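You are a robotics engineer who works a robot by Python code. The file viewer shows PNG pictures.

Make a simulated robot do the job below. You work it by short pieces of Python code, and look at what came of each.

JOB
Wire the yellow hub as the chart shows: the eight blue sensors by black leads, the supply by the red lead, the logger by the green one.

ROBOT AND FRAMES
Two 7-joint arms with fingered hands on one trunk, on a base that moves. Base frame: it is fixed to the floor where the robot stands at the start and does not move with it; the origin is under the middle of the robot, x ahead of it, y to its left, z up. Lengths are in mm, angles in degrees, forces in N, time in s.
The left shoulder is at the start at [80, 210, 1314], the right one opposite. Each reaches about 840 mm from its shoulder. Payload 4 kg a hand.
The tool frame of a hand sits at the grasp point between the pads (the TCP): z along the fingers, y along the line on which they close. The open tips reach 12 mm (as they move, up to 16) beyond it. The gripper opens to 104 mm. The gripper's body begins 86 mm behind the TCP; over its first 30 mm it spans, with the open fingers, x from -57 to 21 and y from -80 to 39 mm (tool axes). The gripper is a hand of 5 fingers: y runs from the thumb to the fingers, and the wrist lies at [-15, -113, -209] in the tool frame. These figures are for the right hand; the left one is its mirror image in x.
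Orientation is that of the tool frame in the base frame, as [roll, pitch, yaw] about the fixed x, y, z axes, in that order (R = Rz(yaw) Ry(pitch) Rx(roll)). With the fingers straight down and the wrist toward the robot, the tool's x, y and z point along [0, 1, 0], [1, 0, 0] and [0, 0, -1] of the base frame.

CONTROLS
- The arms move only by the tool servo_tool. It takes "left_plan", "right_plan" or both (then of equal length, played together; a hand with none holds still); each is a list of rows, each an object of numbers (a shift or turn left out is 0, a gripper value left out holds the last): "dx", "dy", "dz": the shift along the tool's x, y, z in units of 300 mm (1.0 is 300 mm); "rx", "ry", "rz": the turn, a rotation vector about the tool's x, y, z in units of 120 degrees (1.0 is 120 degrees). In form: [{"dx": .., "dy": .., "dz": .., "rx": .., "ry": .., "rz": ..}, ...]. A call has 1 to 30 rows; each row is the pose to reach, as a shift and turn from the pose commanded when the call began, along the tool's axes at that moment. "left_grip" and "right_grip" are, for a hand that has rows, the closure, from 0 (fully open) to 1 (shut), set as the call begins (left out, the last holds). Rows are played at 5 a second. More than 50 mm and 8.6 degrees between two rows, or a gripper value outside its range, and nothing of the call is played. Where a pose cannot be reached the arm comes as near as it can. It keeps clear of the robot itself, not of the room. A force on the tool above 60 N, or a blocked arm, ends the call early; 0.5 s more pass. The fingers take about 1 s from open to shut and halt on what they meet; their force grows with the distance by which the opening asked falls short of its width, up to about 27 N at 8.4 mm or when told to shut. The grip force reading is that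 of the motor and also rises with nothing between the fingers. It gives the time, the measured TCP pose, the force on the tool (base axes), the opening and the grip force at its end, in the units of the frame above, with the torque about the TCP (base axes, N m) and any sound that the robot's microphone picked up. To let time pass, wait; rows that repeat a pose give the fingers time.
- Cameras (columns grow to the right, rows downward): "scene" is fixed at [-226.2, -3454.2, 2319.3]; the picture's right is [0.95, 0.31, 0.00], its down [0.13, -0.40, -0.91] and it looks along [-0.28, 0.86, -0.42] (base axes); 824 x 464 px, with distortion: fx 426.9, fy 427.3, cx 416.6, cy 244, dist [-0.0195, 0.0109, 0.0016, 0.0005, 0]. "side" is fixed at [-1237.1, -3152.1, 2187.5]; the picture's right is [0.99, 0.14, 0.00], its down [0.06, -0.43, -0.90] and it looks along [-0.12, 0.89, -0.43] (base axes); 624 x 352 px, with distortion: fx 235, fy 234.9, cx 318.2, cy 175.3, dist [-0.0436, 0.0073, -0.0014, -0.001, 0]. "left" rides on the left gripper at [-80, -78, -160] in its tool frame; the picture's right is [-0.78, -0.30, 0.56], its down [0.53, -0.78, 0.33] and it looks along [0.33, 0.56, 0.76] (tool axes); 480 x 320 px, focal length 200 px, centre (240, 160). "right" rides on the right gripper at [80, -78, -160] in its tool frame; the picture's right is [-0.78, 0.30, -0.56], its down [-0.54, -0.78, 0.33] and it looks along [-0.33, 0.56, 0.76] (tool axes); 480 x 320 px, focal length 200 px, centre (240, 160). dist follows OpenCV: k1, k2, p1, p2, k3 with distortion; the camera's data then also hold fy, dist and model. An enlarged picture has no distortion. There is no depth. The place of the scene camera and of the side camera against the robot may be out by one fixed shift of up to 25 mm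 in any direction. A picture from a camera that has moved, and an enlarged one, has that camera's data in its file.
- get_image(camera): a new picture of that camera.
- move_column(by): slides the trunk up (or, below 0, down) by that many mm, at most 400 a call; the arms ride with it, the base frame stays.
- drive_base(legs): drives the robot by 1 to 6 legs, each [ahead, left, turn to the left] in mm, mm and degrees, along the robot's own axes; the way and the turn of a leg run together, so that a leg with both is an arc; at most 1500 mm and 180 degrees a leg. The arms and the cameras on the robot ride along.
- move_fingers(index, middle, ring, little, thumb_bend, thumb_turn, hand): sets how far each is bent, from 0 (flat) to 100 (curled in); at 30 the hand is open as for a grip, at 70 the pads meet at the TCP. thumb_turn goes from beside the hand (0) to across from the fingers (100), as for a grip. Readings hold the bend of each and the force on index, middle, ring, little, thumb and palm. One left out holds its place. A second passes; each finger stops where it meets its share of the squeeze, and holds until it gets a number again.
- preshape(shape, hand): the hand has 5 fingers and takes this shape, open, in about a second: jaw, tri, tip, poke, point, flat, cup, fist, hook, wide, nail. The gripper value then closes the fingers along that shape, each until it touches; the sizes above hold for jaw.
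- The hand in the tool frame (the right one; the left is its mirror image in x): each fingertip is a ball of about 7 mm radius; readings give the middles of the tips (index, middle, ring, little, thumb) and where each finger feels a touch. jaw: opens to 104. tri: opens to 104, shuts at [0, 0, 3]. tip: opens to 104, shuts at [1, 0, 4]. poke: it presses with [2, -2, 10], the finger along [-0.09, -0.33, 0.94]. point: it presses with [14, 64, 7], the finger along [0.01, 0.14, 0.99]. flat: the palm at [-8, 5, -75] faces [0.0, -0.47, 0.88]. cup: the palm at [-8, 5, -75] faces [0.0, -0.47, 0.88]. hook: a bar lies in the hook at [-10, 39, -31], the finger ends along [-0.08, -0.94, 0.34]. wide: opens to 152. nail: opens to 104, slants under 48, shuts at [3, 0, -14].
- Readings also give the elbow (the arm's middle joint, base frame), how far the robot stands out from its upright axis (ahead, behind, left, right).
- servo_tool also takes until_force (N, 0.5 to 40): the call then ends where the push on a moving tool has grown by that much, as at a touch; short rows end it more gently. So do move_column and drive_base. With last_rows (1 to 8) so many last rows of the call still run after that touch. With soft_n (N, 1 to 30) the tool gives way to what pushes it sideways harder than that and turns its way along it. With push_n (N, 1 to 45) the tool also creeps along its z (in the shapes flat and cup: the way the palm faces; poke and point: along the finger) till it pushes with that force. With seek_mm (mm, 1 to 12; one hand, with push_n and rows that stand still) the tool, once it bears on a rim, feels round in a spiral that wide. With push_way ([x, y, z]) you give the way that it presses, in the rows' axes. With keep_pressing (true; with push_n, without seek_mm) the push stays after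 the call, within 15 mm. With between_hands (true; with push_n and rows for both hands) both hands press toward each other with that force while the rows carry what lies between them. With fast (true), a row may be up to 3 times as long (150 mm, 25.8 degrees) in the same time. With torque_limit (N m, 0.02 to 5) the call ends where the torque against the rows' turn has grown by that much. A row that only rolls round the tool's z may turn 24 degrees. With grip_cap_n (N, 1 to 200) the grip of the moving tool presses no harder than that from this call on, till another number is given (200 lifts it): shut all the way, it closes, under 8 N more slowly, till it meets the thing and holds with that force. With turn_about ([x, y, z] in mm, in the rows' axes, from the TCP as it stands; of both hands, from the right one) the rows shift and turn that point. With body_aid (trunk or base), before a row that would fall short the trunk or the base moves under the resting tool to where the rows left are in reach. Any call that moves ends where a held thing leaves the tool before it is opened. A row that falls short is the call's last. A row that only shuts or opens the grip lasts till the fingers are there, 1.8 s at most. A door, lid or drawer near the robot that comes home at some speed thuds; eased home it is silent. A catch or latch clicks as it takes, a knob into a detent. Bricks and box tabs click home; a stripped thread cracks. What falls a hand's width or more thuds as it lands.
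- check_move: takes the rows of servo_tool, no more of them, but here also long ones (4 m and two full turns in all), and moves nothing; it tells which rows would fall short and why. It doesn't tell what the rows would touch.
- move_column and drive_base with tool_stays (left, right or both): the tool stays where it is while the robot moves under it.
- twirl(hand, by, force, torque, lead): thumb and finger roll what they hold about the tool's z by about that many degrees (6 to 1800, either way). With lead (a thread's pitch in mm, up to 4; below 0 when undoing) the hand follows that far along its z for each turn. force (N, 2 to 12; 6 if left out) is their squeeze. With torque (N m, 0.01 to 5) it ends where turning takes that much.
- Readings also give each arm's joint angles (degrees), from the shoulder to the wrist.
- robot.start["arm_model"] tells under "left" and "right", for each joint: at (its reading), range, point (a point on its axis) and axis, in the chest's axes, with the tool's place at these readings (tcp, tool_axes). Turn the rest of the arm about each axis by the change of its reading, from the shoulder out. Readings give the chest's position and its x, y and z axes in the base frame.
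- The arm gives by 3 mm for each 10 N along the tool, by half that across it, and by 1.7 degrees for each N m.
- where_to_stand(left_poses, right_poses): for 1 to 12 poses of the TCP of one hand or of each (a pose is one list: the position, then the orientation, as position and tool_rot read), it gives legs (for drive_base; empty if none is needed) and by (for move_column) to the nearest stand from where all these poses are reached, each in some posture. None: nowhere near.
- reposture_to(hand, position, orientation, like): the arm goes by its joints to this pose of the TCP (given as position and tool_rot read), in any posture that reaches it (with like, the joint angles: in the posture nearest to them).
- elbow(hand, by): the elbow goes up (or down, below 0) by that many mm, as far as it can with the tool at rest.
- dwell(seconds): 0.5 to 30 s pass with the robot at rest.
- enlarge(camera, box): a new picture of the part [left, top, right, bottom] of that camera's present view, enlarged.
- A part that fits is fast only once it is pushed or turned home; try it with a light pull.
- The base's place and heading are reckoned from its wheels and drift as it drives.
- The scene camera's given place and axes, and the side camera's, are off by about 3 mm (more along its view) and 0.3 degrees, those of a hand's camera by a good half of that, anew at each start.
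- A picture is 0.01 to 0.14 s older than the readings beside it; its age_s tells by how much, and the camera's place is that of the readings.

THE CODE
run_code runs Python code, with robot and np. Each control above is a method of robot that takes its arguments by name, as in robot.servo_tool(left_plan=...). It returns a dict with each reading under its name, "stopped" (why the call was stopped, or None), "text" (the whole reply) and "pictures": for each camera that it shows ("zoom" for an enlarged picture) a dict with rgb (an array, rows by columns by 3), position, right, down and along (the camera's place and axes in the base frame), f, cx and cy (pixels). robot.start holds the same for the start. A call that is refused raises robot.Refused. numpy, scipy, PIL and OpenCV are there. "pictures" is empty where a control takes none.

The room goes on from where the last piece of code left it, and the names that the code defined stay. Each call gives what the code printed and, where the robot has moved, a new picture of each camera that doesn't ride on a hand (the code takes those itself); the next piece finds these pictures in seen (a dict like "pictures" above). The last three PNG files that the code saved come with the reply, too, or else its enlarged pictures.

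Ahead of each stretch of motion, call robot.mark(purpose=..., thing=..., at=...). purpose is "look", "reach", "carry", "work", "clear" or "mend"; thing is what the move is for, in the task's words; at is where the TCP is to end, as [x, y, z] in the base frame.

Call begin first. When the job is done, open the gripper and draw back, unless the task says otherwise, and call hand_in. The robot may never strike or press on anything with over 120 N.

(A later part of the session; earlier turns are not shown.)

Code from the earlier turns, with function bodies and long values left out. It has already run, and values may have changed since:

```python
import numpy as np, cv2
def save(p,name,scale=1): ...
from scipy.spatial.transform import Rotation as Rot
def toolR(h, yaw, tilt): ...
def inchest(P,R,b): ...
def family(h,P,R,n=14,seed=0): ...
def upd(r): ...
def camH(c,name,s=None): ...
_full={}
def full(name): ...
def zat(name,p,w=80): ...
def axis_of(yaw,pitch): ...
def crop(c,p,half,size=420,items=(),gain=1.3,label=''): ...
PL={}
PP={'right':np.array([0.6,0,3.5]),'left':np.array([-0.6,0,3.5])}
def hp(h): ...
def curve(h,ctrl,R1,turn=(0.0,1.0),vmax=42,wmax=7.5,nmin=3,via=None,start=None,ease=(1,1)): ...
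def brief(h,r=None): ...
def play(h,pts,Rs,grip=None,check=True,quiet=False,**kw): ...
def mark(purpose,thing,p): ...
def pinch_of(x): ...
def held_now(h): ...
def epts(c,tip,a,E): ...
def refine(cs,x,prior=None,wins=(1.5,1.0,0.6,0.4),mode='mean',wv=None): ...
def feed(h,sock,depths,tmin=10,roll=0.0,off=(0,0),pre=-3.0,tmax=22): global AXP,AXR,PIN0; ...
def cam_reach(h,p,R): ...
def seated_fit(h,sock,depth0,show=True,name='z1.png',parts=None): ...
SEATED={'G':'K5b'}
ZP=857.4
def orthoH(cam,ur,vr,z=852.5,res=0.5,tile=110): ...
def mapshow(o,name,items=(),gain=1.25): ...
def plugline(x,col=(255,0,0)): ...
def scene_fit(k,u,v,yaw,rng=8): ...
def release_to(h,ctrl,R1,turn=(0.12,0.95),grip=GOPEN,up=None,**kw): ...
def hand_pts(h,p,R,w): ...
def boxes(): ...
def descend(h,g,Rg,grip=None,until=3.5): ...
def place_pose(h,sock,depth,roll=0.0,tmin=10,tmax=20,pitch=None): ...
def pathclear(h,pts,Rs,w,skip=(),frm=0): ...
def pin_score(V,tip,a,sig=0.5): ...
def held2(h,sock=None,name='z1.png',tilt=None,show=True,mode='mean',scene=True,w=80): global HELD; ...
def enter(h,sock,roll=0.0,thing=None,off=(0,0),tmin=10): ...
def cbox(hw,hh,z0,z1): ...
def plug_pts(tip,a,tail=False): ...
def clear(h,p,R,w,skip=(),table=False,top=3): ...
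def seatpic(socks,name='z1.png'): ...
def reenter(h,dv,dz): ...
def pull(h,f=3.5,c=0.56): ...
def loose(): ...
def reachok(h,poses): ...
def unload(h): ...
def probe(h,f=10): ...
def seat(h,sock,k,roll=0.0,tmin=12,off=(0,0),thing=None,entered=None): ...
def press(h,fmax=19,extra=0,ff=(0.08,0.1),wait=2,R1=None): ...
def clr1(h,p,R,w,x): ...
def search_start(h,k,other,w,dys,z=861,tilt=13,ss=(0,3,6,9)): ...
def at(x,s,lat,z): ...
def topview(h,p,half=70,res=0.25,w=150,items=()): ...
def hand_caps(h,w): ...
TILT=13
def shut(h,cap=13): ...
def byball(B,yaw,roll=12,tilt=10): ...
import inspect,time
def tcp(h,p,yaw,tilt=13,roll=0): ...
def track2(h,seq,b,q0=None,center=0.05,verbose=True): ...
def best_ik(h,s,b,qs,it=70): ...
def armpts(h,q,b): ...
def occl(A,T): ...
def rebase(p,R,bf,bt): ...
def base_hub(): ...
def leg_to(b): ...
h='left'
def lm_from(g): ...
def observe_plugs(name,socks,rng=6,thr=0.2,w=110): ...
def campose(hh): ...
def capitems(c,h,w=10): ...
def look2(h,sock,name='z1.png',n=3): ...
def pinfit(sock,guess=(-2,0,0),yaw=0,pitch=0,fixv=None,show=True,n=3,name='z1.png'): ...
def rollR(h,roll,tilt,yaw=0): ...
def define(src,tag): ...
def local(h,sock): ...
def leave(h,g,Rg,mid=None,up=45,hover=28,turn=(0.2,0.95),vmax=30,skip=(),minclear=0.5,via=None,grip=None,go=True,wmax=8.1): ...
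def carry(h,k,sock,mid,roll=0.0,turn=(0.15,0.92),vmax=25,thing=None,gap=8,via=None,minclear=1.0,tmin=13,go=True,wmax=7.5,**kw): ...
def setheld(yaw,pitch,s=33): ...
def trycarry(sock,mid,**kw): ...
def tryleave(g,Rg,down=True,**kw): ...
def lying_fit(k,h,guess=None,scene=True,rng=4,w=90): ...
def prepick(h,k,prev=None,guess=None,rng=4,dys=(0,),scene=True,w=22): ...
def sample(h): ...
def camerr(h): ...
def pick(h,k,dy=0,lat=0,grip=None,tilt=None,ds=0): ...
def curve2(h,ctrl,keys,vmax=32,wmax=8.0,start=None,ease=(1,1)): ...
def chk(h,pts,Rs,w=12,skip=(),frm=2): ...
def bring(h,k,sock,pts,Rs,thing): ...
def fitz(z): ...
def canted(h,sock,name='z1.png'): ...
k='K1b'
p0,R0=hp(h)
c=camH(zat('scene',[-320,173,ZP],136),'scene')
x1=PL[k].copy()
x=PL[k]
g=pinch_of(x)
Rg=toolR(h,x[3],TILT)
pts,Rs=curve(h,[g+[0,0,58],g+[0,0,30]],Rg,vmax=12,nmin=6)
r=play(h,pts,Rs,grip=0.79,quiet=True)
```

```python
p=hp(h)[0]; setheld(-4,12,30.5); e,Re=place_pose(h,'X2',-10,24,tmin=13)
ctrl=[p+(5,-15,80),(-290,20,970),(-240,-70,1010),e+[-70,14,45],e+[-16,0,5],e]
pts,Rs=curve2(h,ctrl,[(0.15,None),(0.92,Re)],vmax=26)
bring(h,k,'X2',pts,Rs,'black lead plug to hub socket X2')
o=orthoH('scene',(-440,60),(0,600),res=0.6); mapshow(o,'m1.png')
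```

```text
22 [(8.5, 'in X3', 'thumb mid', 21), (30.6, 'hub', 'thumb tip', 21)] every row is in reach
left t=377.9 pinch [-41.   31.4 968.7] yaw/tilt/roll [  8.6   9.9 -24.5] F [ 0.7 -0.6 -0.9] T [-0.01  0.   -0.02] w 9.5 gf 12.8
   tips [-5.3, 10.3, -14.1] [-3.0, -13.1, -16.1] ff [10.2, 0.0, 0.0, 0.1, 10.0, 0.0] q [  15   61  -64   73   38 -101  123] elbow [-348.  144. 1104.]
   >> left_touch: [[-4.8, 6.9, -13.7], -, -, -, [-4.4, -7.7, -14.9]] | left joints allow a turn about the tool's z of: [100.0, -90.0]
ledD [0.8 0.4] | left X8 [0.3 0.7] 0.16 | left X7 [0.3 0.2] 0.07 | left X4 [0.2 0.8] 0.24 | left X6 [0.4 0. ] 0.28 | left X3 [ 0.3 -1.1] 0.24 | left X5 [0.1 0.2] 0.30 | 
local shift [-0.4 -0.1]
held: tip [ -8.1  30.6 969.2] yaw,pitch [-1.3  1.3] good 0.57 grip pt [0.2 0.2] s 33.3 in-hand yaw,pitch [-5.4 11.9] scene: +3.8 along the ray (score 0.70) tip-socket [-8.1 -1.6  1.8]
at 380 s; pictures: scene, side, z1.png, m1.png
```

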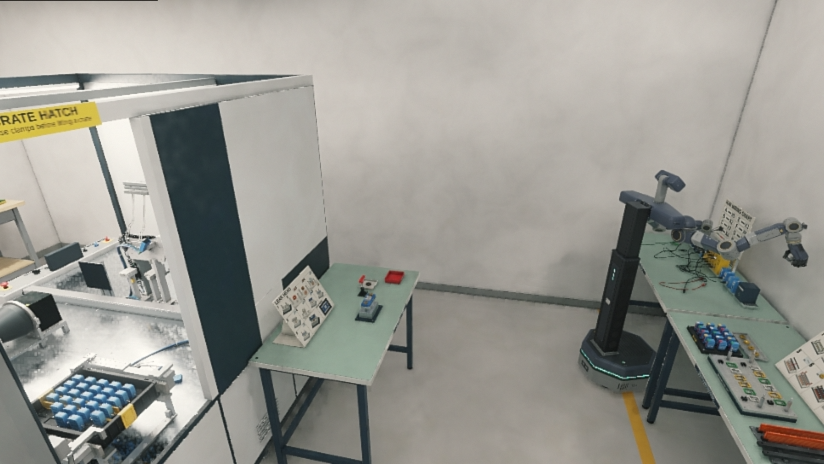

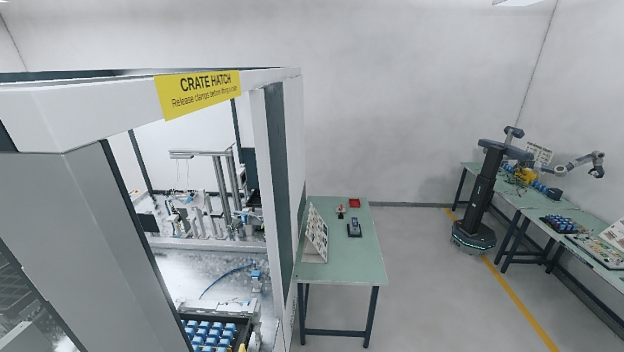

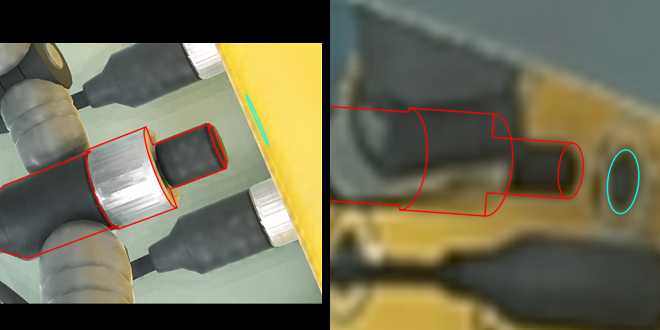

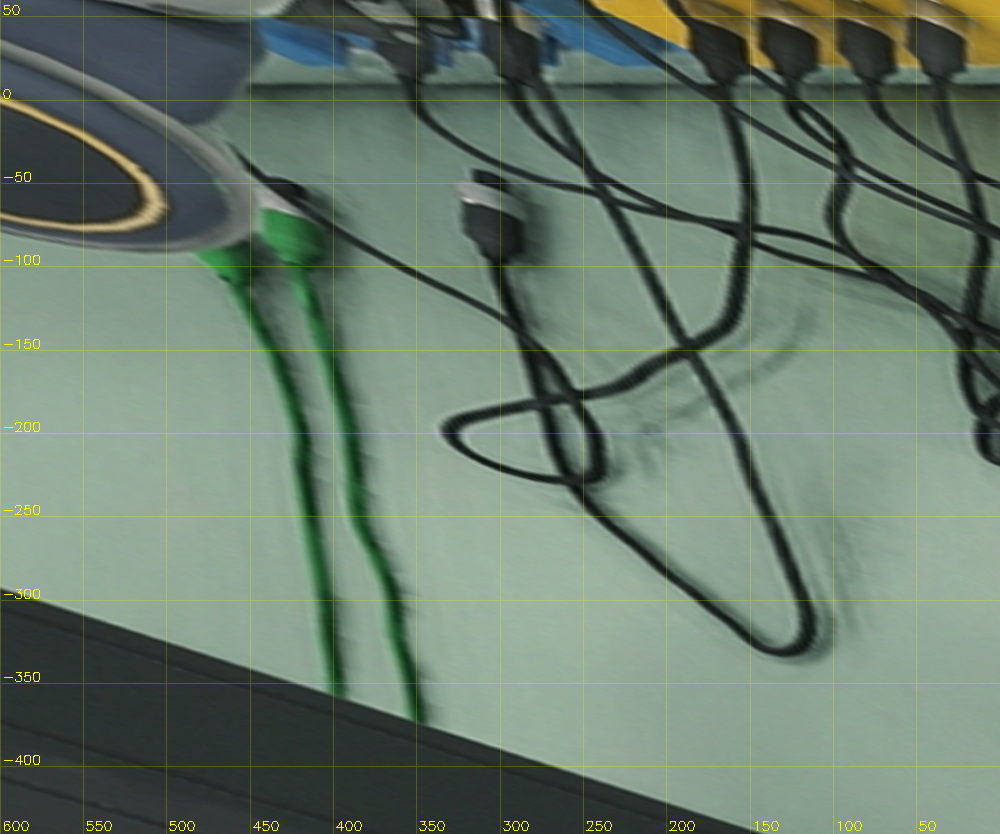

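```python
ok=seat(h,'X2',k,roll=24,tmin=12,thing='black lead plug into hub socket X2')
look2(h,'X2')
scene_fit('K1a',-74,293,4,rng=10)
o=orthoH('scene',(-260,40),(150,500),res=0.35); mapshow(o,'m1.png',loose())
```

```text
clearance at home [(6.5, 'in X3', 'thumb mid'), (9.7, 'hub', 'thumb mid'), (15.5, 'chart', 'camera')]
left t=382.8 pinch [-28.3  33.8 967.2] yaw/tilt/roll [  9.9   9.2 -23.7] F [-1.8  0.1  0.8] T [-0.   -0.03 -0.02] w 7.6 gf 13.2
   tips [-5.2, 10.1, -14.1] [-3.7, -13.1, -14.4] ff [10.7, 0.0, 0.0, 0.1, 10.6, 0.0] q [  12   62  -63   68   37 -101  123] elbow [-333.  139. 1115.]
   >> left_touch: [[-5.3, 5.0, -14.2], -, -, -, [-3.6, -8.6, -15.7]] | left joints allow a turn about the tool's z of: [100.0, -80.0] | stopped in row 8 (left hand): the force on the tool changed by as much as was asked; the commanded pose now lies on the row's line, as far along as the tool got
depth 4.6 off axis [ 1.5 -0.5]
left t=385.9 pinch [-19.8  33.4 968. ] yaw/tilt/roll [ 10.2   8.8 -23.5] F [-5.2  0.9 -1.9] T [-0.01 -0.05  0.04] w 6.8 gf 26.2
   tips [-3.6, 10.4, -14.3] [-2.1, -12.0, -14.4] ff [26.2, 0.0, 0.1, 0.1, 26.4, 0.0] q [  10   63  -62   65   38 -100  122] elbow [-330.  131. 1120.]
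   >> left_touch: [[-4.2, 6.3, -13.9], -, -, -, [-2.9, -7.1, -14.3]] | left joints allow a turn about the tool's z of: [100.0, -70.0] | heard: snap | stopped in row 12 (left hand): the force on the tool changed by as much as was asked; the commanded pose now lies on the row's line, as far along as the tool got
depth 13.1 off axis [1.1 0.2]
pull: mean force [1.9 1.5 0.6] moved [ 0.3 -0.3 -0.9] depth 13.4 []
SEATED X2
K1a [-77.  299.4 857.4   3.5   0.6] 0.49
at 387 s; pictures: scene, side, z1.png, m1.png
```

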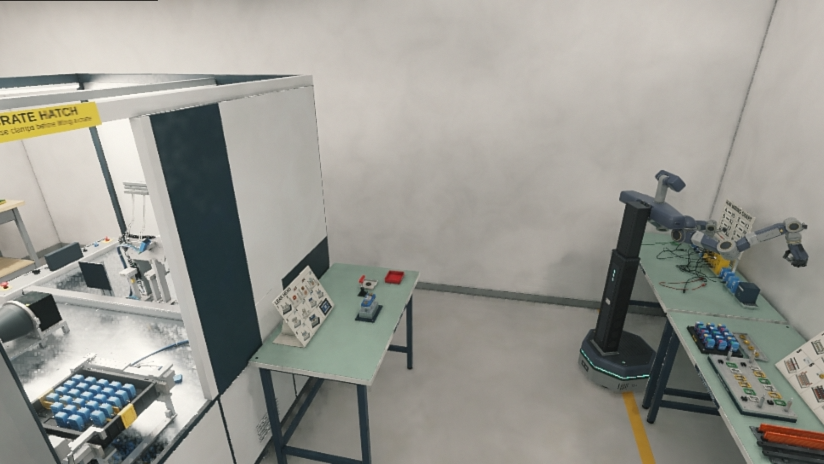

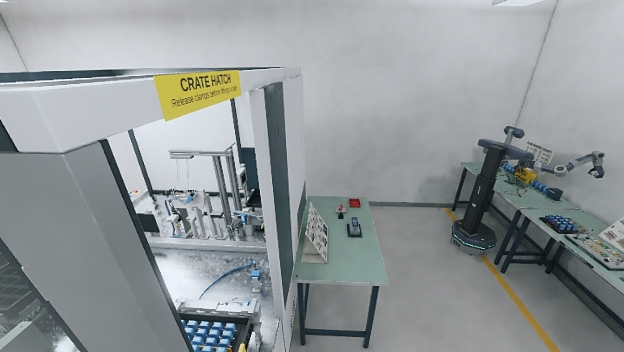

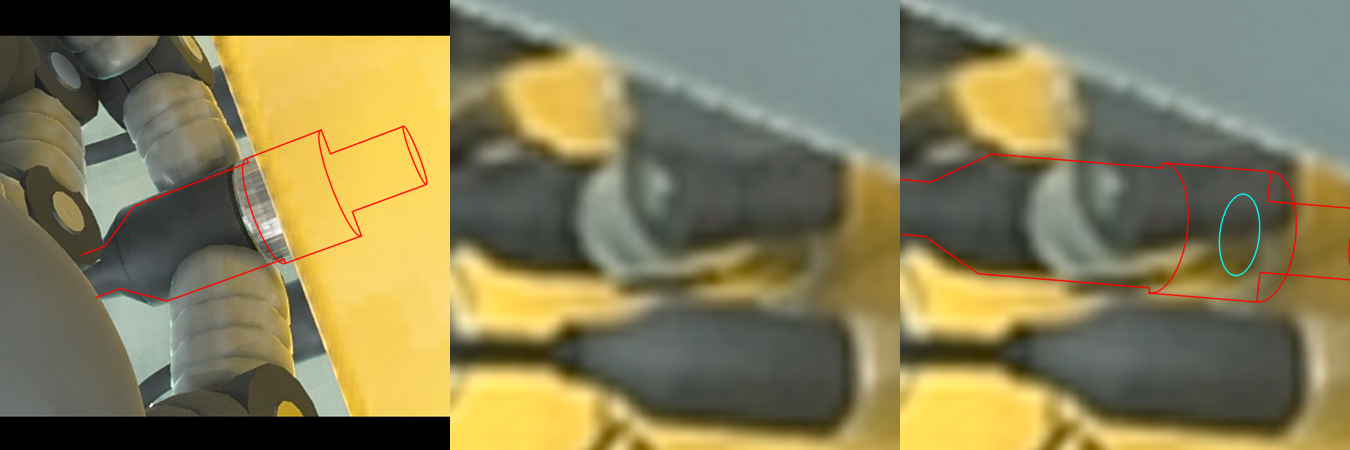

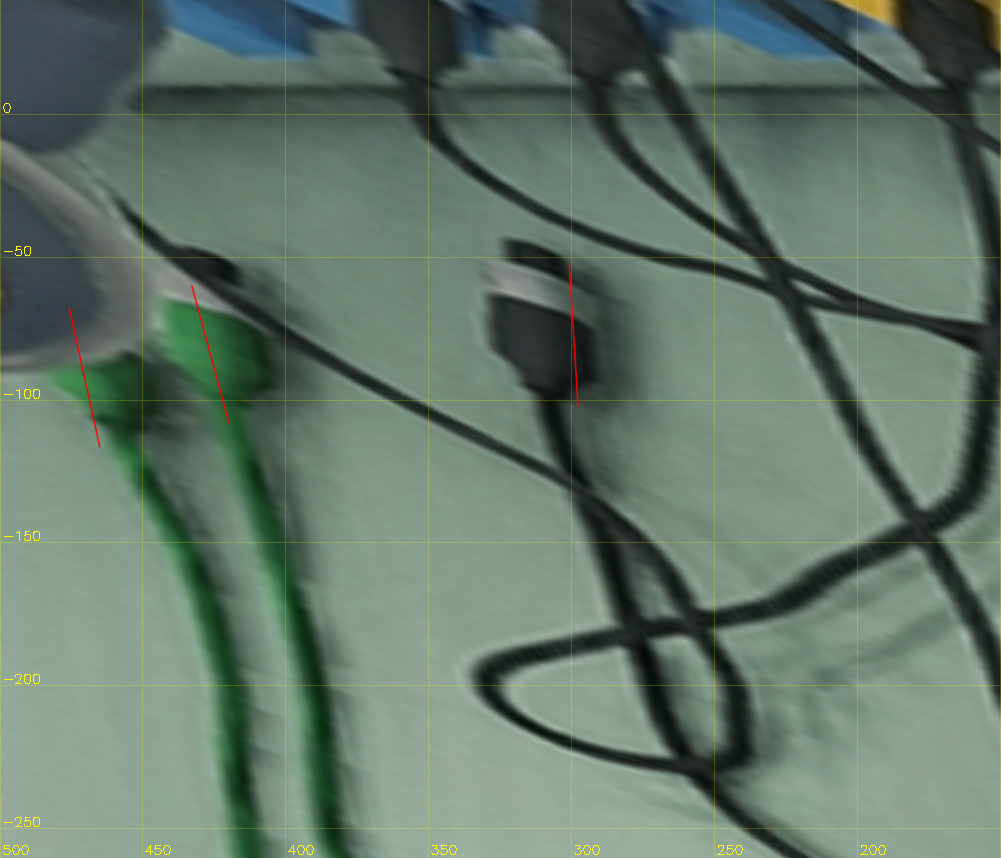

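```python
k='K1a'; x=PL[k]; g=pinch_of(x); a=axis_of(x[3],0); n=np.array([-a[1],a[0],0]); Rg=toolR(h,x[3]-12,TILT)
mark('reach','black lead plug for sensor B',g)
r=leave(h,g-12*n,Rg,mid=[np.array([-110,130,1050.]),g+[-5,-15,150]],hover=76,vmax=32,skip=('in X2',),grip=0.79)
prepick(h,k,'X2',dys=(-12,))
save(topview(h,np.array([-85,300,857.]),half=70,res=0.2,w=170,items=loose()),'z2.png'); print(camH(full(h),h)['position'])
```

```text
rows 13 path clearance [(19.9, 'hub', 'thumb mid', 1), (26.4, 'chart', 'camera', 1), (28.9, 'in C', 'thumb mid', 12)]
left t=391.0 pinch [-83.7 285.2 932.1] yaw/tilt/roll [-8.4 13.2 -0.4] F [ 0.8  0.  -0.6] T [ 0.01  0.04 -0.03] w 22.8 gf 0.0
   tips [-3.2, 18.2, -14.2] [-3.2, -19.1, -15.4] ff [0.0, 0.0, 0.0, 0.0, 0.1, 0.1] q [ 45  58 -78  74  20 -78  94] elbow [-462.  221. 1103.]
   >> left joints allow a turn about the tool's z of: [60.0, -80.0]
K1a first fit [-76.9 302.  857.2   4.8   1.3] 0.38 | hand camera [-76.8 301.9 857.4   3.8   4.1] good 0.93
footprint -12 [(3.8, 'in A', 'index base'), (11.1, 'in C', 'thumb base'), (58.7, 'Ga', 'index base')]
pinch target [-82.8 301.5 857.4]
[ -52.34248142  204.54354553 1091.93789015]
at 391 s; pictures: scene, side, z1.png, z2.png
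```

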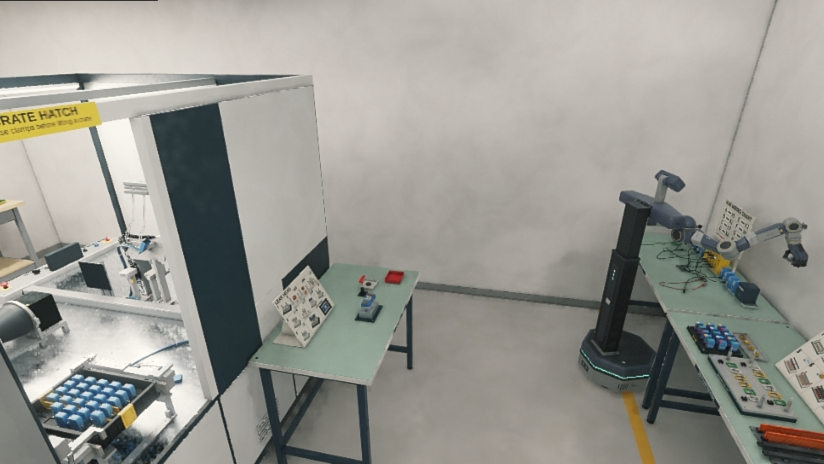

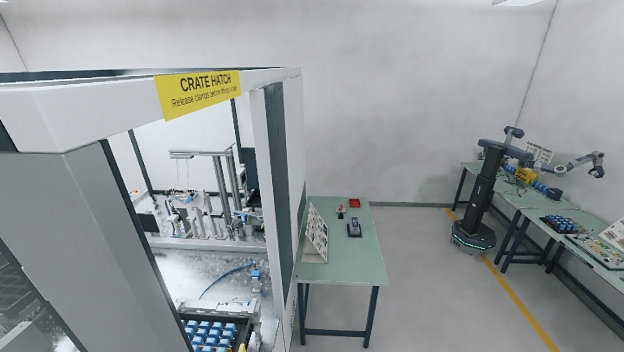

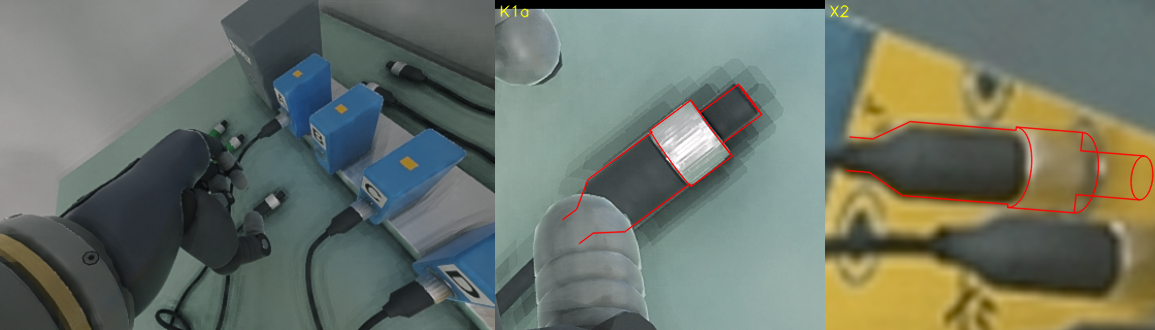

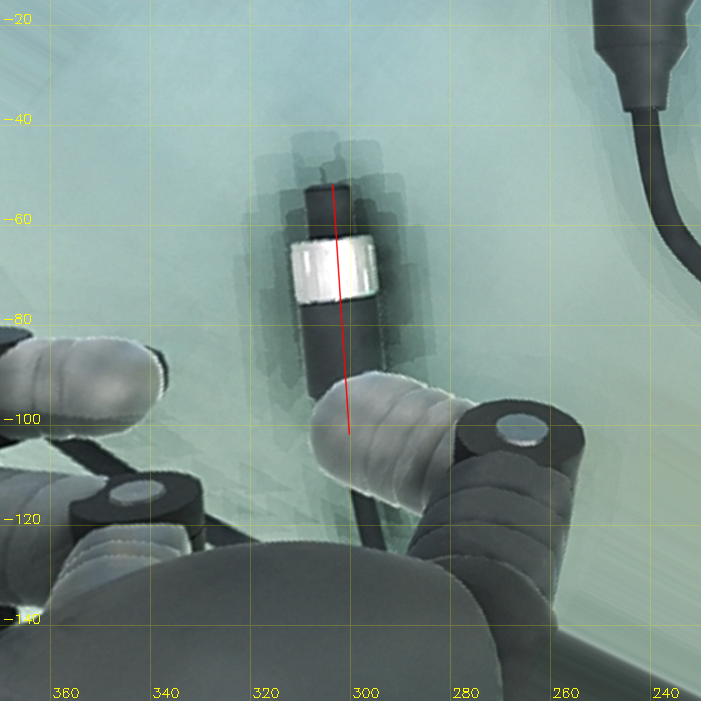

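```python
x=PL[k]; g=pinch_of(x)-np.r_[camerr(h)[:2],0]; a=axis_of(x[3],0); n=np.array([-a[1],a[0],0]); Rg=toolR(h,x[3]-11,TILT)
prof=[(926,-14.5),(917,-13),(907,-12),(897,-11),(889,-8.5),(883,-5),(879,-2),(877,-0.5)]
pts=[np.r_[(g+l*n)[:2],z] for z,l in prof]; print(pathclear(h,pts,[Rg]*len(pts),22))
r=play(h,pts,[Rg]*len(pts)); _=lying_fit(k,h)
CUR=k; print(pick(h,k,dy=-8))
```

```text
[(-5.4, 'in A', 'index base', 7), (5.4, 'in C', 'thumb mid', 3), (11.1, 'K1a', 'thumb tip', 7)]
left t=393.0 pinch [-82.7 301.5 877.6] yaw/tilt/roll [-7.6 12.9  0.2] F [ 0.6 -0.3 -0.1] T [ 0.05  0.03 -0.01] w 22.8 gf 0.2
   tips [-3.2, 18.2, -14.2] [-3.2, -19.1, -15.4] ff [0.0, 0.0, 0.0, 0.0, 0.0, 0.0] q [ 44  55 -80  65  17 -69  96] elbow [-458.  213. 1090.]
   >> left joints allow a turn about the tool's z of: [60.0, -70.0]
K1a first fit [-76.8 302.4 857.1   5.3   0.7] 0.35 | hand camera [-76.8 302.3 857.4   4.5   2.1] good 0.69
left t=395.4 pinch [-82.7 301.6 858. ] yaw/tilt/roll [-3.4 13.  -0.1] F [ 0.4 -0.7  1.5] T [0.01 0.04 0.  ] w 22.1 gf 0.1
   tips [-2.0, 17.8, -13.9] [-3.2, -19.1, -15.4] ff [0.0, 0.0, 0.1, 0.0, 0.8, 0.0] q [ 41  54 -80  61  15 -69 101] elbow [-449.  203. 1082.]
   >> left_touch: [-, -, -, -, [2.1, -21.1, -7.5]] | left joints allow a turn about the tool's z of: [70.0, -60.0] | stopped in row 8 (left hand): the force on the tool changed by as much as was asked; the commanded pose now lies on the row's line, as far along as the tool got
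left t=397.0 pinch [-84.4 302.7 858.1] yaw/tilt/roll [-3.4 13.  -0.1] F [ 0.9 -0.4  2.5] T [ 0.03 -0.01  0.  ] w 10.1 gf 12.7
   tips [-4.5, 10.7, -14.5] [-2.8, -13.0, -15.8] ff [13.2, 0.0, 0.0, 0.1, 13.6, 0.1] q [ 41  54 -80  61  15 -69 101] elbow [-452.  207. 1084.]
   >> left_mean force: [-0.09, -0.49, 2.54] | left_touch: [[-4.2, 6.8, -14.4], -, -, -, [-2.1, -8.9, -14.8]] | right_mean force: [0.24, 0.04, -0.04] | left joints allow a turn about the tool's z of: [70.0, -60.0]
held: tip [-51.4 304.1 858.6] yaw,pitch [1.4 1.8] good 0.82 grip pt [0.6 0.6] s 32.9 in-hand yaw,pitch [ 4.8 11.2]  
True
at 397 s; pictures: scene, side, z1.png
```

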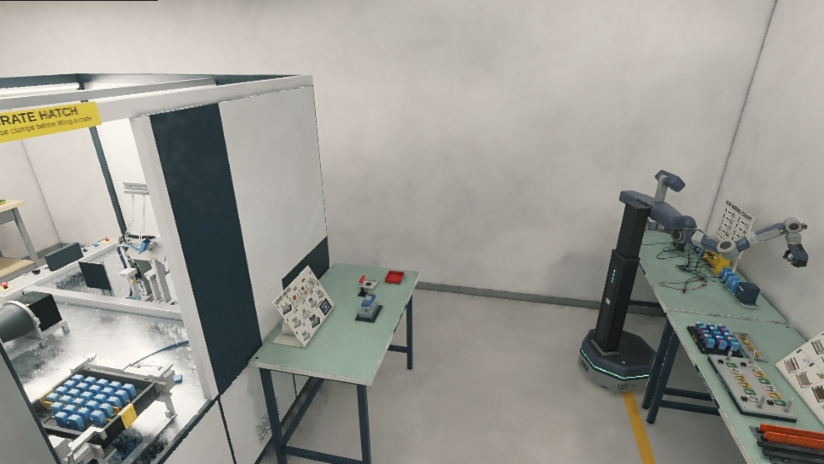

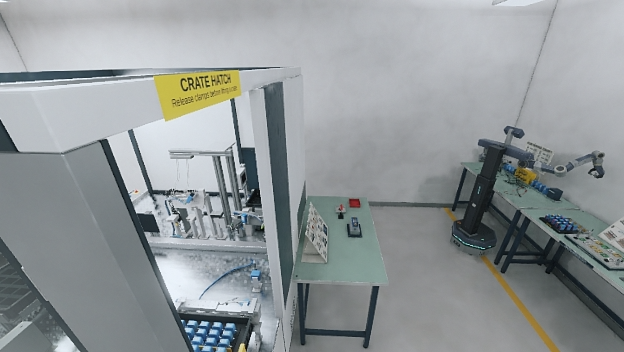

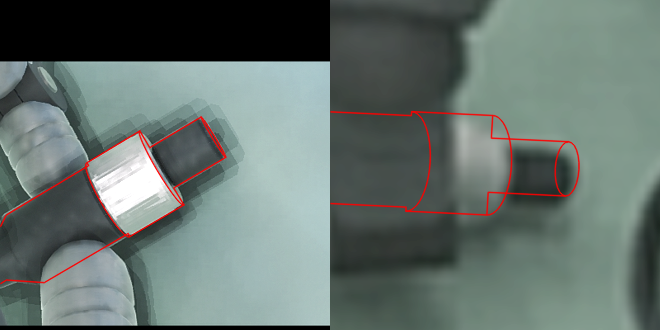

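```python
p=hp(h)[0]; setheld(2,12,33)
for roll in (0,5,10):
    e,Re=place_pose(h,'B',12,roll,tmin=13); print(roll,clear(h,e,Re,22,skip=(k,)))
e,Re=place_pose(h,'B',-8,5,tmin=13)
ctrl=[p+(0,-8,25),e+[-22,-6,3],e]
pts,Rs=curve2(h,ctrl,[(0.1,None),(0.9,Re)],vmax=12)
bring(h,k,'B',pts,Rs,'black lead plug to sensor B')
```

```text
0 [(5.7, 'in A', 'index mid'), (6.2, 'in C', 'thumb mid'), (13.2, 'B', 'thumb tip')]
5 [(2.4, 'in A', 'index mid'), (7.6, 'in C', 'thumb mid'), (13.2, 'B', 'thumb tip')]
10 [(-2.1, 'in A', 'index base'), (9.6, 'in C', 'thumb mid'), (13.2, 'B', 'thumb tip')]
9 [(1.6, 'in A', 'index base', 2), (10.1, 'in C', 'thumb base', 2)] every row is in reach
left t=399.1 pinch [-40.7 297.8 903.5] yaw/tilt/roll [-0.8 13.3 -4.7] F [ 0.5 -0.3 -0.9] T [-0.   -0.02  0.  ] w 9.5 gf 13.5
   tips [-4.5, 10.7, -14.5] [-2.8, -13.0, -15.8] ff [11.5, 0.0, 0.0, 0.0, 11.5, 0.1] q [ 33  60 -72  54  23 -73  96] elbow [-410.  202. 1111.]
   >> left_touch: [[-3.5, 7.3, -13.9], -, -, -, [-2.7, -8.2, -14.6]] | left joints allow a turn about the tool's z of: [60.0, -40.0]
ledC [-1.   0.8] | ledB [-1.   0.6] | ledA [-1.   0.4] | left C [-1.4 -0.7] 0.24 | left A [-1.3 -0.2] 0.28 | 
local shift [ 1.1 -0.3]
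held: tip [ -8.1 297.4 904.4] yaw,pitch [1.5 2.6] good 0.59 grip pt [-0.8  0.7] s 31.5 in-hand yaw,pitch [ 3.1 10.4] scene: +2.0 along the ray (score 0.56) tip-socket [-8.1 -0.1 -0.1]
at 399 s; pictures: scene, side, z1.png
```

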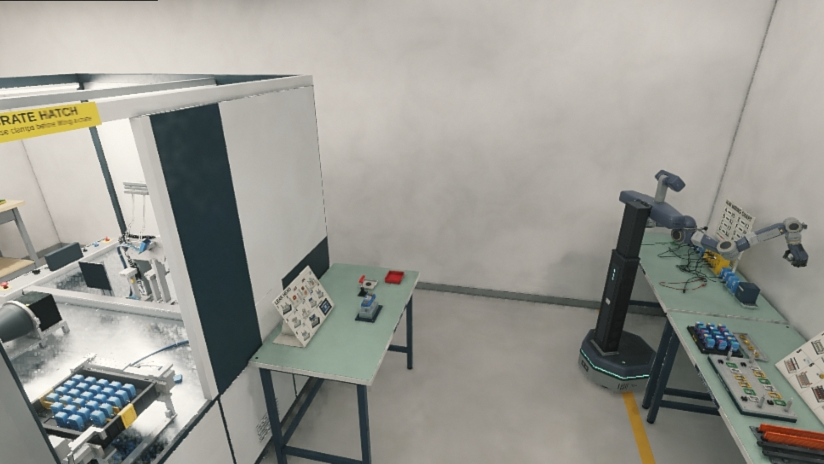

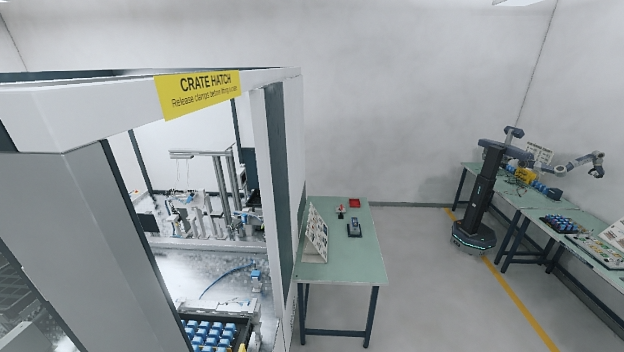

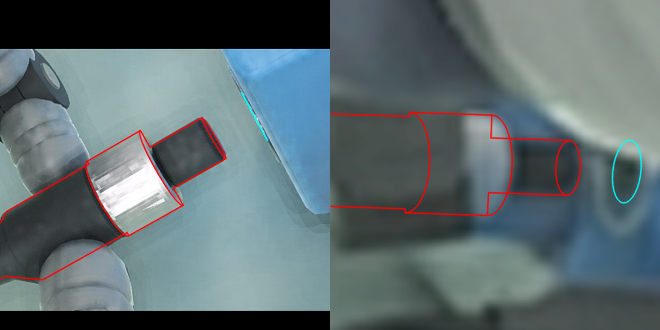

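```python
d=enter(h,'B',roll=1,tmin=11,thing='black lead plug into sensor B')
if d>2.6:
    R1=Rot.from_euler('z',9,degrees=True).as_matrix()@hp(h)[1]
    ok=press(h,fmax=21,ff=(0.24,0.06),R1=R1,extra=2)
    if ok:
        f=pull(h,c=0.62)
        if f>1: SEATED['B']=k
canted(h,'B')
```

```text
clearance at home [(8.6, 'in A', 'index mid'), (11.0, 'A', 'index base'), (11.4, 'B', 'thumb tip')]
left t=401.1 pinch [-28.6 299.7 906.9] yaw/tilt/roll [-3.1 10.8 -1. ] F [-4.2  0.3 -0.5] T [ 0.02 -0.07  0.  ] w 9.5 gf 13.1
   tips [-4.5, 10.7, -14.5] [-2.2, -13.1, -16.0] ff [11.8, 0.1, 0.1, 0.0, 12.0, 0.0] q [ 29  63 -74  49  22 -72  96] elbow [-389.  196. 1122.]
   >> left_touch: [[-4.1, 6.4, -14.0], -, -, -, [-2.0, -8.0, -14.1]] | left joints allow a turn about the tool's z of: [70.0, -40.0]
depth 4.1 off axis [1.  1.6]
left t=404.3 pinch [-19.2 297.7 904.1] yaw/tilt/roll [ 7.1 11.  -1. ] F [-7.8 -0.3  1.6] T [-0.01 -0.11  0.05] w 8.5 gf 27.3
   tips [-4.5, 10.7, -14.5] [0.1, -12.2, -16.7] ff [25.8, 0.0, 0.1, 0.1, 26.7, 0.0] q [ 21  64 -70  39  22 -76 104] elbow [-358.  179. 1128.]
   >> left_touch: [[-3.4, 6.7, -15.1], -, -, -, [-0.1, -7.2, -16.5]] | left joints allow a turn about the tool's z of: [80.0, -20.0] | heard: snap | stopped in row 14 (left hand): the force on the tool changed by as much as was asked; the commanded pose now lies on the row's line, as far along as the tool got
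depth 13.4 off axis [-1.  -1.2]
pull: mean force [2.3 1.2 2.5] moved [-1.8 -0.3 -1.1] depth 11.6 []
ledC [-0.2  2.2] | ledB [-0.2  2. ] | ledA [-0.2  1.8] | left C [-0.6  0.8] 0.22 | left A [-0.4  1.4] 0.25 | left B [-0.4  1.7] 0.20 | 
local shift [ 0.3 -1.8]
depth, dv, yaw, pitch [10.1  2.9  4.4  0.1] 0.16
at 405 s; pictures: scene, side, z1.png
```

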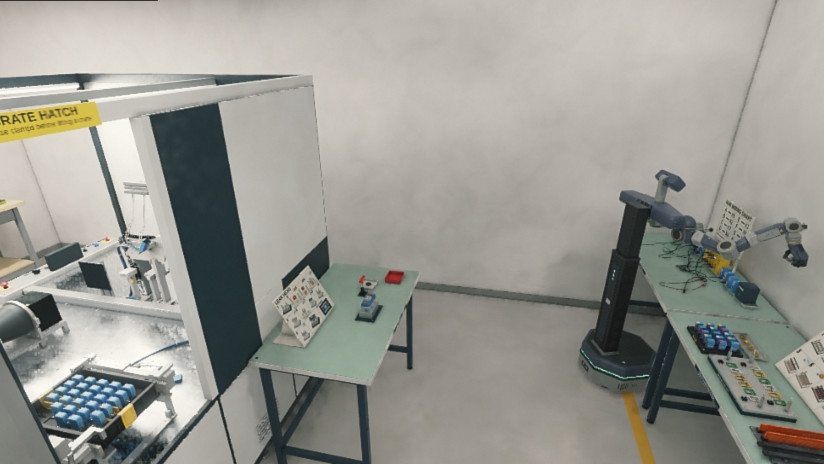

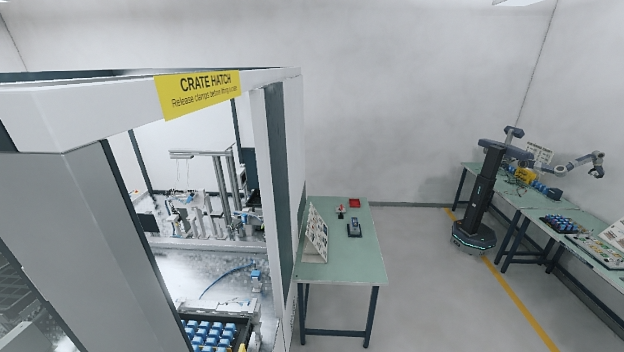

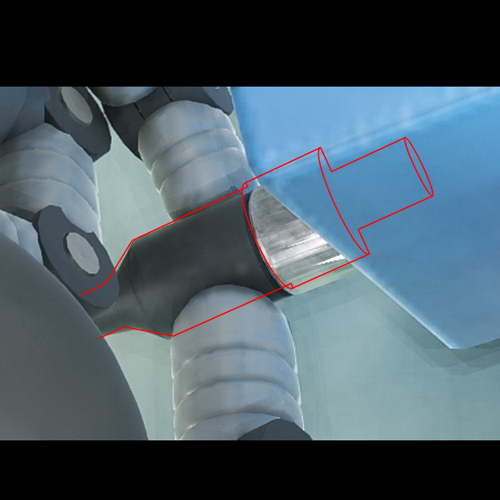

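```python
sh=np.array([0.3,-1.8,0])
ims=[lying_fit('K8a',h,guess=(120,350,92),scene=False,rng=10,w=130),lying_fit('K8b',h,guess=(163,350,92),scene=False,rng=10,w=130)]
save(np.hstack(ims+[cv2.resize(full(h)['rgb'],(495,330))]),'z1.png')
o=orthoH('scene',(-470,60),(-600,600),res=0.8); mapshow(o,'m1.png')
QS=[np.array([20,55,-80,80,15,-90,110.]),np.array([80,40,-110,110,20,-60,70.]),np.array([70,85,-120,90,-20,20,80.])]
L4=[(-283,-386,857,-111),(-8,-360,904,0,13,20),(-88,425,857,40),(-8,-450,904,0,13,22)]
R4=[(-130,-276,857,40),(-8,-104,949,0,13,33)]
for v in (-240,-200,-150):
  for hd in (-15,-25,-35):
    b=(-545,v,hd,1263); o=[best_ik('left',s,b,QS,it=50) for s in L4]+[best_ik('right',s,b,QS,it=50) for s in R4]; print(b[:3],[(int(a[0]),int(a[2])) for a in o])
```

```text
K8a first fit [117.7 350.5 857.4  95.4   1.5] 0.35 | hand camera [117.7 350.4 857.4  95.5   1.6] good 0.80
K8b first fit [161.5 353.9 857.4  95.5   1.3] 0.38 | hand camera [161.5 353.8 857.4  95.3   1. ] good 0.78
(-545, -240, -15) [(31, 323), (7, 507), (27, 545), (18, 566), (17, 420), (20, 580)]
(-545, -240, -25) [(21, 302), (2, 469), (9, 544), (9, 529), (21, 447), (-100, 599)]
(-545, -240, -35) [(12, 281), (31, 432), (0, 553), (31, 491), (26, 471), (-213, 599)]
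(-545, -200, -15) [(34, 353), (10, 535), (26, 520), (3, 597), (20, 399), (24, 556)]
(-545, -200, -25) [(30, 330), (5, 498), (10, 517), (15, 560), (23, 427), (13, 589)]
(-545, -200, -35) [(23, 308), (30, 460), (-7, 524), (8, 522), (27, 453), (-136, 599)]
(-545, -150, -15) [(33, 392), (17, 572), (23, 491), (-211, 599), (24, 377), (20, 530)]
(-545, -150, -25) [(30, 369), (9, 535), (9, 485), (-16, 599), (26, 406), (27, 564)]
(-545, -150, -35) [(28, 345), (29, 497), (-2, 489), (13, 562), (29, 435), (6, 595)]
at 405 s; pictures: z1.png, m1.png
```

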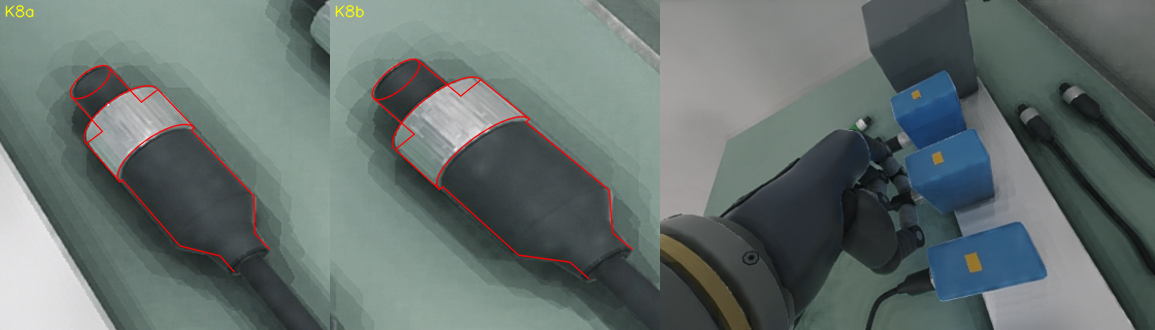

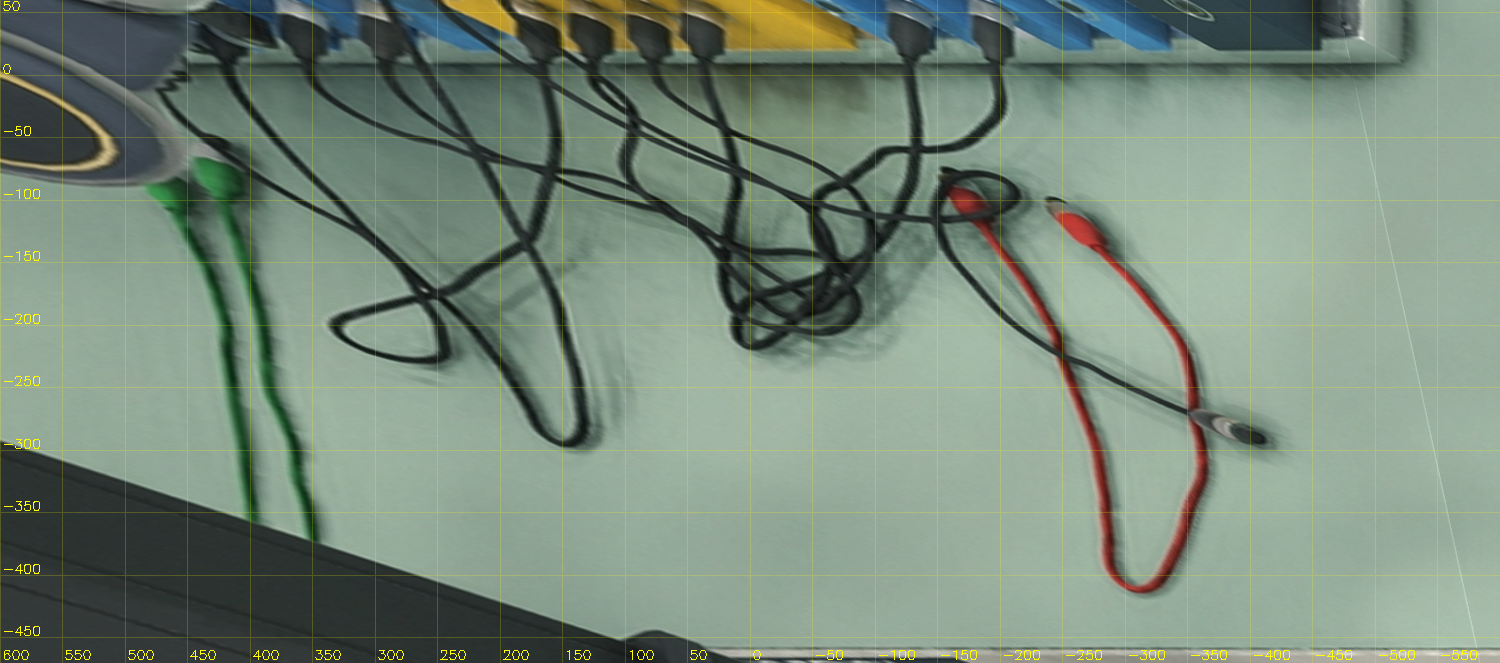

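```python
b=(*base_hub(),1263)
for s in [(-283,-386,857,-111),(-283,-386,857,-135),(-8,-360,904,0,13,22)]:
    P1,R1=tcp('right',s[:3],*s[3:]); pp,rr=inchest(P1,R1,b); print(s,[(int(m),q.round(0).tolist()) for m,q,_ in family('right',pp,rr,n=14)[:3]])
LL=[(-88,425,857,40),(-8,104,919,0,13,22),(-8,75,967,0,13,22),(-8,450,904,0,13,5),(-330,-60,857,-100)]
RR=[(-98,469,857,20),(-8,-104,949,0,13,33),(-8,450,904,0,13,5),(-8,-174,904,0,13,5),(118,325,875,95,5)]
for u in (-500,-450):
 for v in (180,260):
  for hd in (0,12,24):
    b=(u,v,hd,1263); o=[best_ik('left',s,b,QS,it=45) for s in LL]+[best_ik('right',s,b,QS,it=45) for s in RR]; print(b[:3],[(int(a[0]),int(a[2])) for a in o])
```

```text
(-283, -386, 857, -111) [(24, [77.0, 60.0, -123.0, 106.0, -94.0, 88.0, 84.0]), (23, [76.0, 61.0, -124.0, 106.0, -92.0, 86.0, 84.0]), (21, [73.0, 65.0, -125.0, 106.0, 90.0, -82.0, -96.0])]
(-283, -386, 857, -135) [(19, [86.0, 66.0, -127.0, 107.0, 94.0, -73.0, -87.0]), (19, [85.0, 67.0, -128.0, 107.0, -85.0, 72.0, 93.0]), (17, [83.0, 69.0, -129.0, 107.0, -83.0, 69.0, 93.0])]
(-8, -360, 904, 0, 13, 22) [(33, [54.0, 81.0, -114.0, 97.0, -118.0, 79.0, -12.0]), (31, [56.0, 77.0, -110.0, 97.0, -122.0, 83.0, -14.0]), (31, [-48.0, 47.0, 84.0, 97.0, 122.0, 83.0, -106.0])]
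(-500, 180, 0) [(21, 428), (7, 492), (5, 502), (8, 387), (23, 433), (-279, 599), (16, 371), (-353, 599), (14, 388), (32, 561)]
(-500, 180, 12) [(2, 469), (13, 533), (10, 543), (9, 430), (28, 445), (-187, 599), (12, 338), (-262, 599), (15, 355), (51, 518)]
(-500, 180, 24) [(-3, 511), (23, 571), (20, 580), (14, 474), (33, 453), (8, 593), (4, 317), (-105, 599), (3, 333), (50, 475)]
(-500, 260, 0) [(20, 452), (13, 548), (10, 561), (3, 403), (31, 503), (9, 592), (20, 396), (-177, 599), (23, 406), (49, 522)]
(-500, 260, 12) [(-21, 493), (15, 587), (-10, 599), (6, 446), (36, 515), (7, 559), (15, 371), (10, 587), (16, 380), (55, 478)]
(-500, 260, 24) [(-5, 533), (-153, 599), (-196, 599), (10, 490), (29, 523), (0, 523), (5, 358), (0, 544), (0, 365), (51, 437)]
(-450, 180, 0) [(19, 387), (0, 458), (-8, 468), (7, 343), (19, 437), (-174, 599), (14, 324), (-303, 599), (12, 344), (48, 524)]
(-450, 180, 12) [(5, 427), (7, 498), (5, 508), (7, 385), (24, 444), (-58, 599), (10, 294), (-194, 599), (9, 313), (48, 482)]
(-450, 180, 24) [(6, 468), (13, 533), (10, 543), (8, 428), (28, 447), (8, 583), (-1, 276), (8, 591), (0, 293), (43, 440)]
(-450, 260, 0) [(9, 414), (6, 518), (4, 531), (1, 360), (27, 507), (10, 575), (18, 353), (-21, 599), (21, 364), (54, 482)]
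(-450, 260, 12) [(10, 453), (14, 555), (12, 568), (3, 403), (30, 515), (6, 545), (9, 330), (2, 562), (6, 340), (49, 439)]
(-450, 260, 24) [(11, 492), (14, 587), (-15, 599), (6, 445), (24, 518), (10, 511), (-3, 322), (-16, 521), (-3, 330), (45, 398)]
at 405 s; pictures: none, as the robot has not moved
```

```python
h='left'; p0,R0=hp(h); e=np.array([-175,70,1040.]); _,Re=tcp(h,e,5,13,15)
mark('clear','black lead plug in sensor B',e)
pts,Rs=curve(h,[p0-R0[:,2]*90,np.array([-130,260,1050.]),e],Re,turn=(0.3,0.95),vmax=34); print(pathclear(h,pts,Rs,21,skip=('in B',),frm=1))
r=play(h,[p0,p0]+pts,[R0,R0]+Rs,grip=0.8)
h='right'; k='K7b'; x=scene_fit(k,-285,-391,-111,rng=6); g=pinch_of(x)
seq=[((-120,-620,1150),90,13,10),((-250,-520,1020),170,13,0),((*g[:2],890),249,13,0),((*g[:2],857),249,13,0),((-280,-420,960),190,13,0),((-200,-420,980),100,13,10),((-90,-370,950),20,13,22),((-5,-360,904),-3,13,22)]
print(reachok(h,[tcp(h,s[0],*s[1:])[::1] and (np.array(s[0],float),tcp(h,s[0],*s[1:])[1]) for s in seq[:2]]))
_=track2(h,[(*s[0],*s[1:]) for s in seq],(*base_hub(),1263))
seatpic(['B','X2','X5'])
```

```text
[(19.7, 'C', 'thumb mid', 1), (19.9, 'B', 'thumb tip', 1), (23.8, 'in C', 'thumb mid', 1)]
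left t=409.3 pinch [-177.2   69.  1042.3] yaw/tilt/roll [  8.5  12.5 -14.8] F [-0.5 -0.1 -0.6] T [-0.01  0.01 -0.01] w 22.3 gf 0.0
   tips [-2.3, 18.6, -13.7] [-2.1, -19.3, -14.9] ff [0.1, 0.0, 0.0, 0.1, 0.0, 0.1] q [  37   72  -80  110   51 -115  141] elbow [-407.  234. 1170.]
   >> left joints allow a turn about the tool's z of: [100.0, -30.0]
K7b [-285.5 -391.6  857.4 -110.8   -1.3] 0.23
right hand would fall short: row 2 (row 2: joint 1, 6 at its end (1 is at the shoulder); short by 178.0 mm and 68.0 degrees; another posture of the arm reaches the last pose; with body_aid the robot looks for a place from which the rows are in reach)
   [-120 -620 1150   90   13   10] err 10.3 margin 0 wrist 346 [ 107.   66.  -44.  102.   81. -110.    7.] elbow [-392. -678. 1128.]
   [-250 -520 1020  170   13    0] err 116.6 margin 0 wrist 286 [ 107.   43.  -71.  116.   97. -115.  -60.] elbow [-401. -608. 1038.]
   [-283. -386.  890.  249.   13.    0.] err 0.0 margin 25 wrist 307 [  74.   68. -122.  111.   94.  -85.  -93.] elbow [-240. -646. 1162.]
   [-283. -386.  857.  249.   13.    0.] err 0.0 margin 21 wrist 328 [  73.   65. -126.  106.   91.  -82.  -96.] elbow [-240. -639. 1148.]
   [-280 -420  960  190   13    0] err 8.8 margin 0 wrist 253 [ 107.   87. -120.  123.  113.  -64.  -75.] elbow [-394. -710. 1259.]
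   [-200 -420  980  100   13   10] err 48.6 margin 0 wrist 171 [  83.  124. -147.  139.  154.   18.  -26.] elbow [-293. -626. 1446.]
   [ -90 -370  950   20   13   22] err 256.0 margin 0 wrist 215 [  23.  124. -147.  130.  111.  -15.  151.] elbow [-158. -431. 1446.]
   [  -5 -360  904   -3   13   22] err 13.6 margin 0 wrist 373 [  47.   93. -125.   96.   74.  -67.  172.] elbow [-135. -556. 1293.]
at 409 s; pictures: scene, side, z1.png
```

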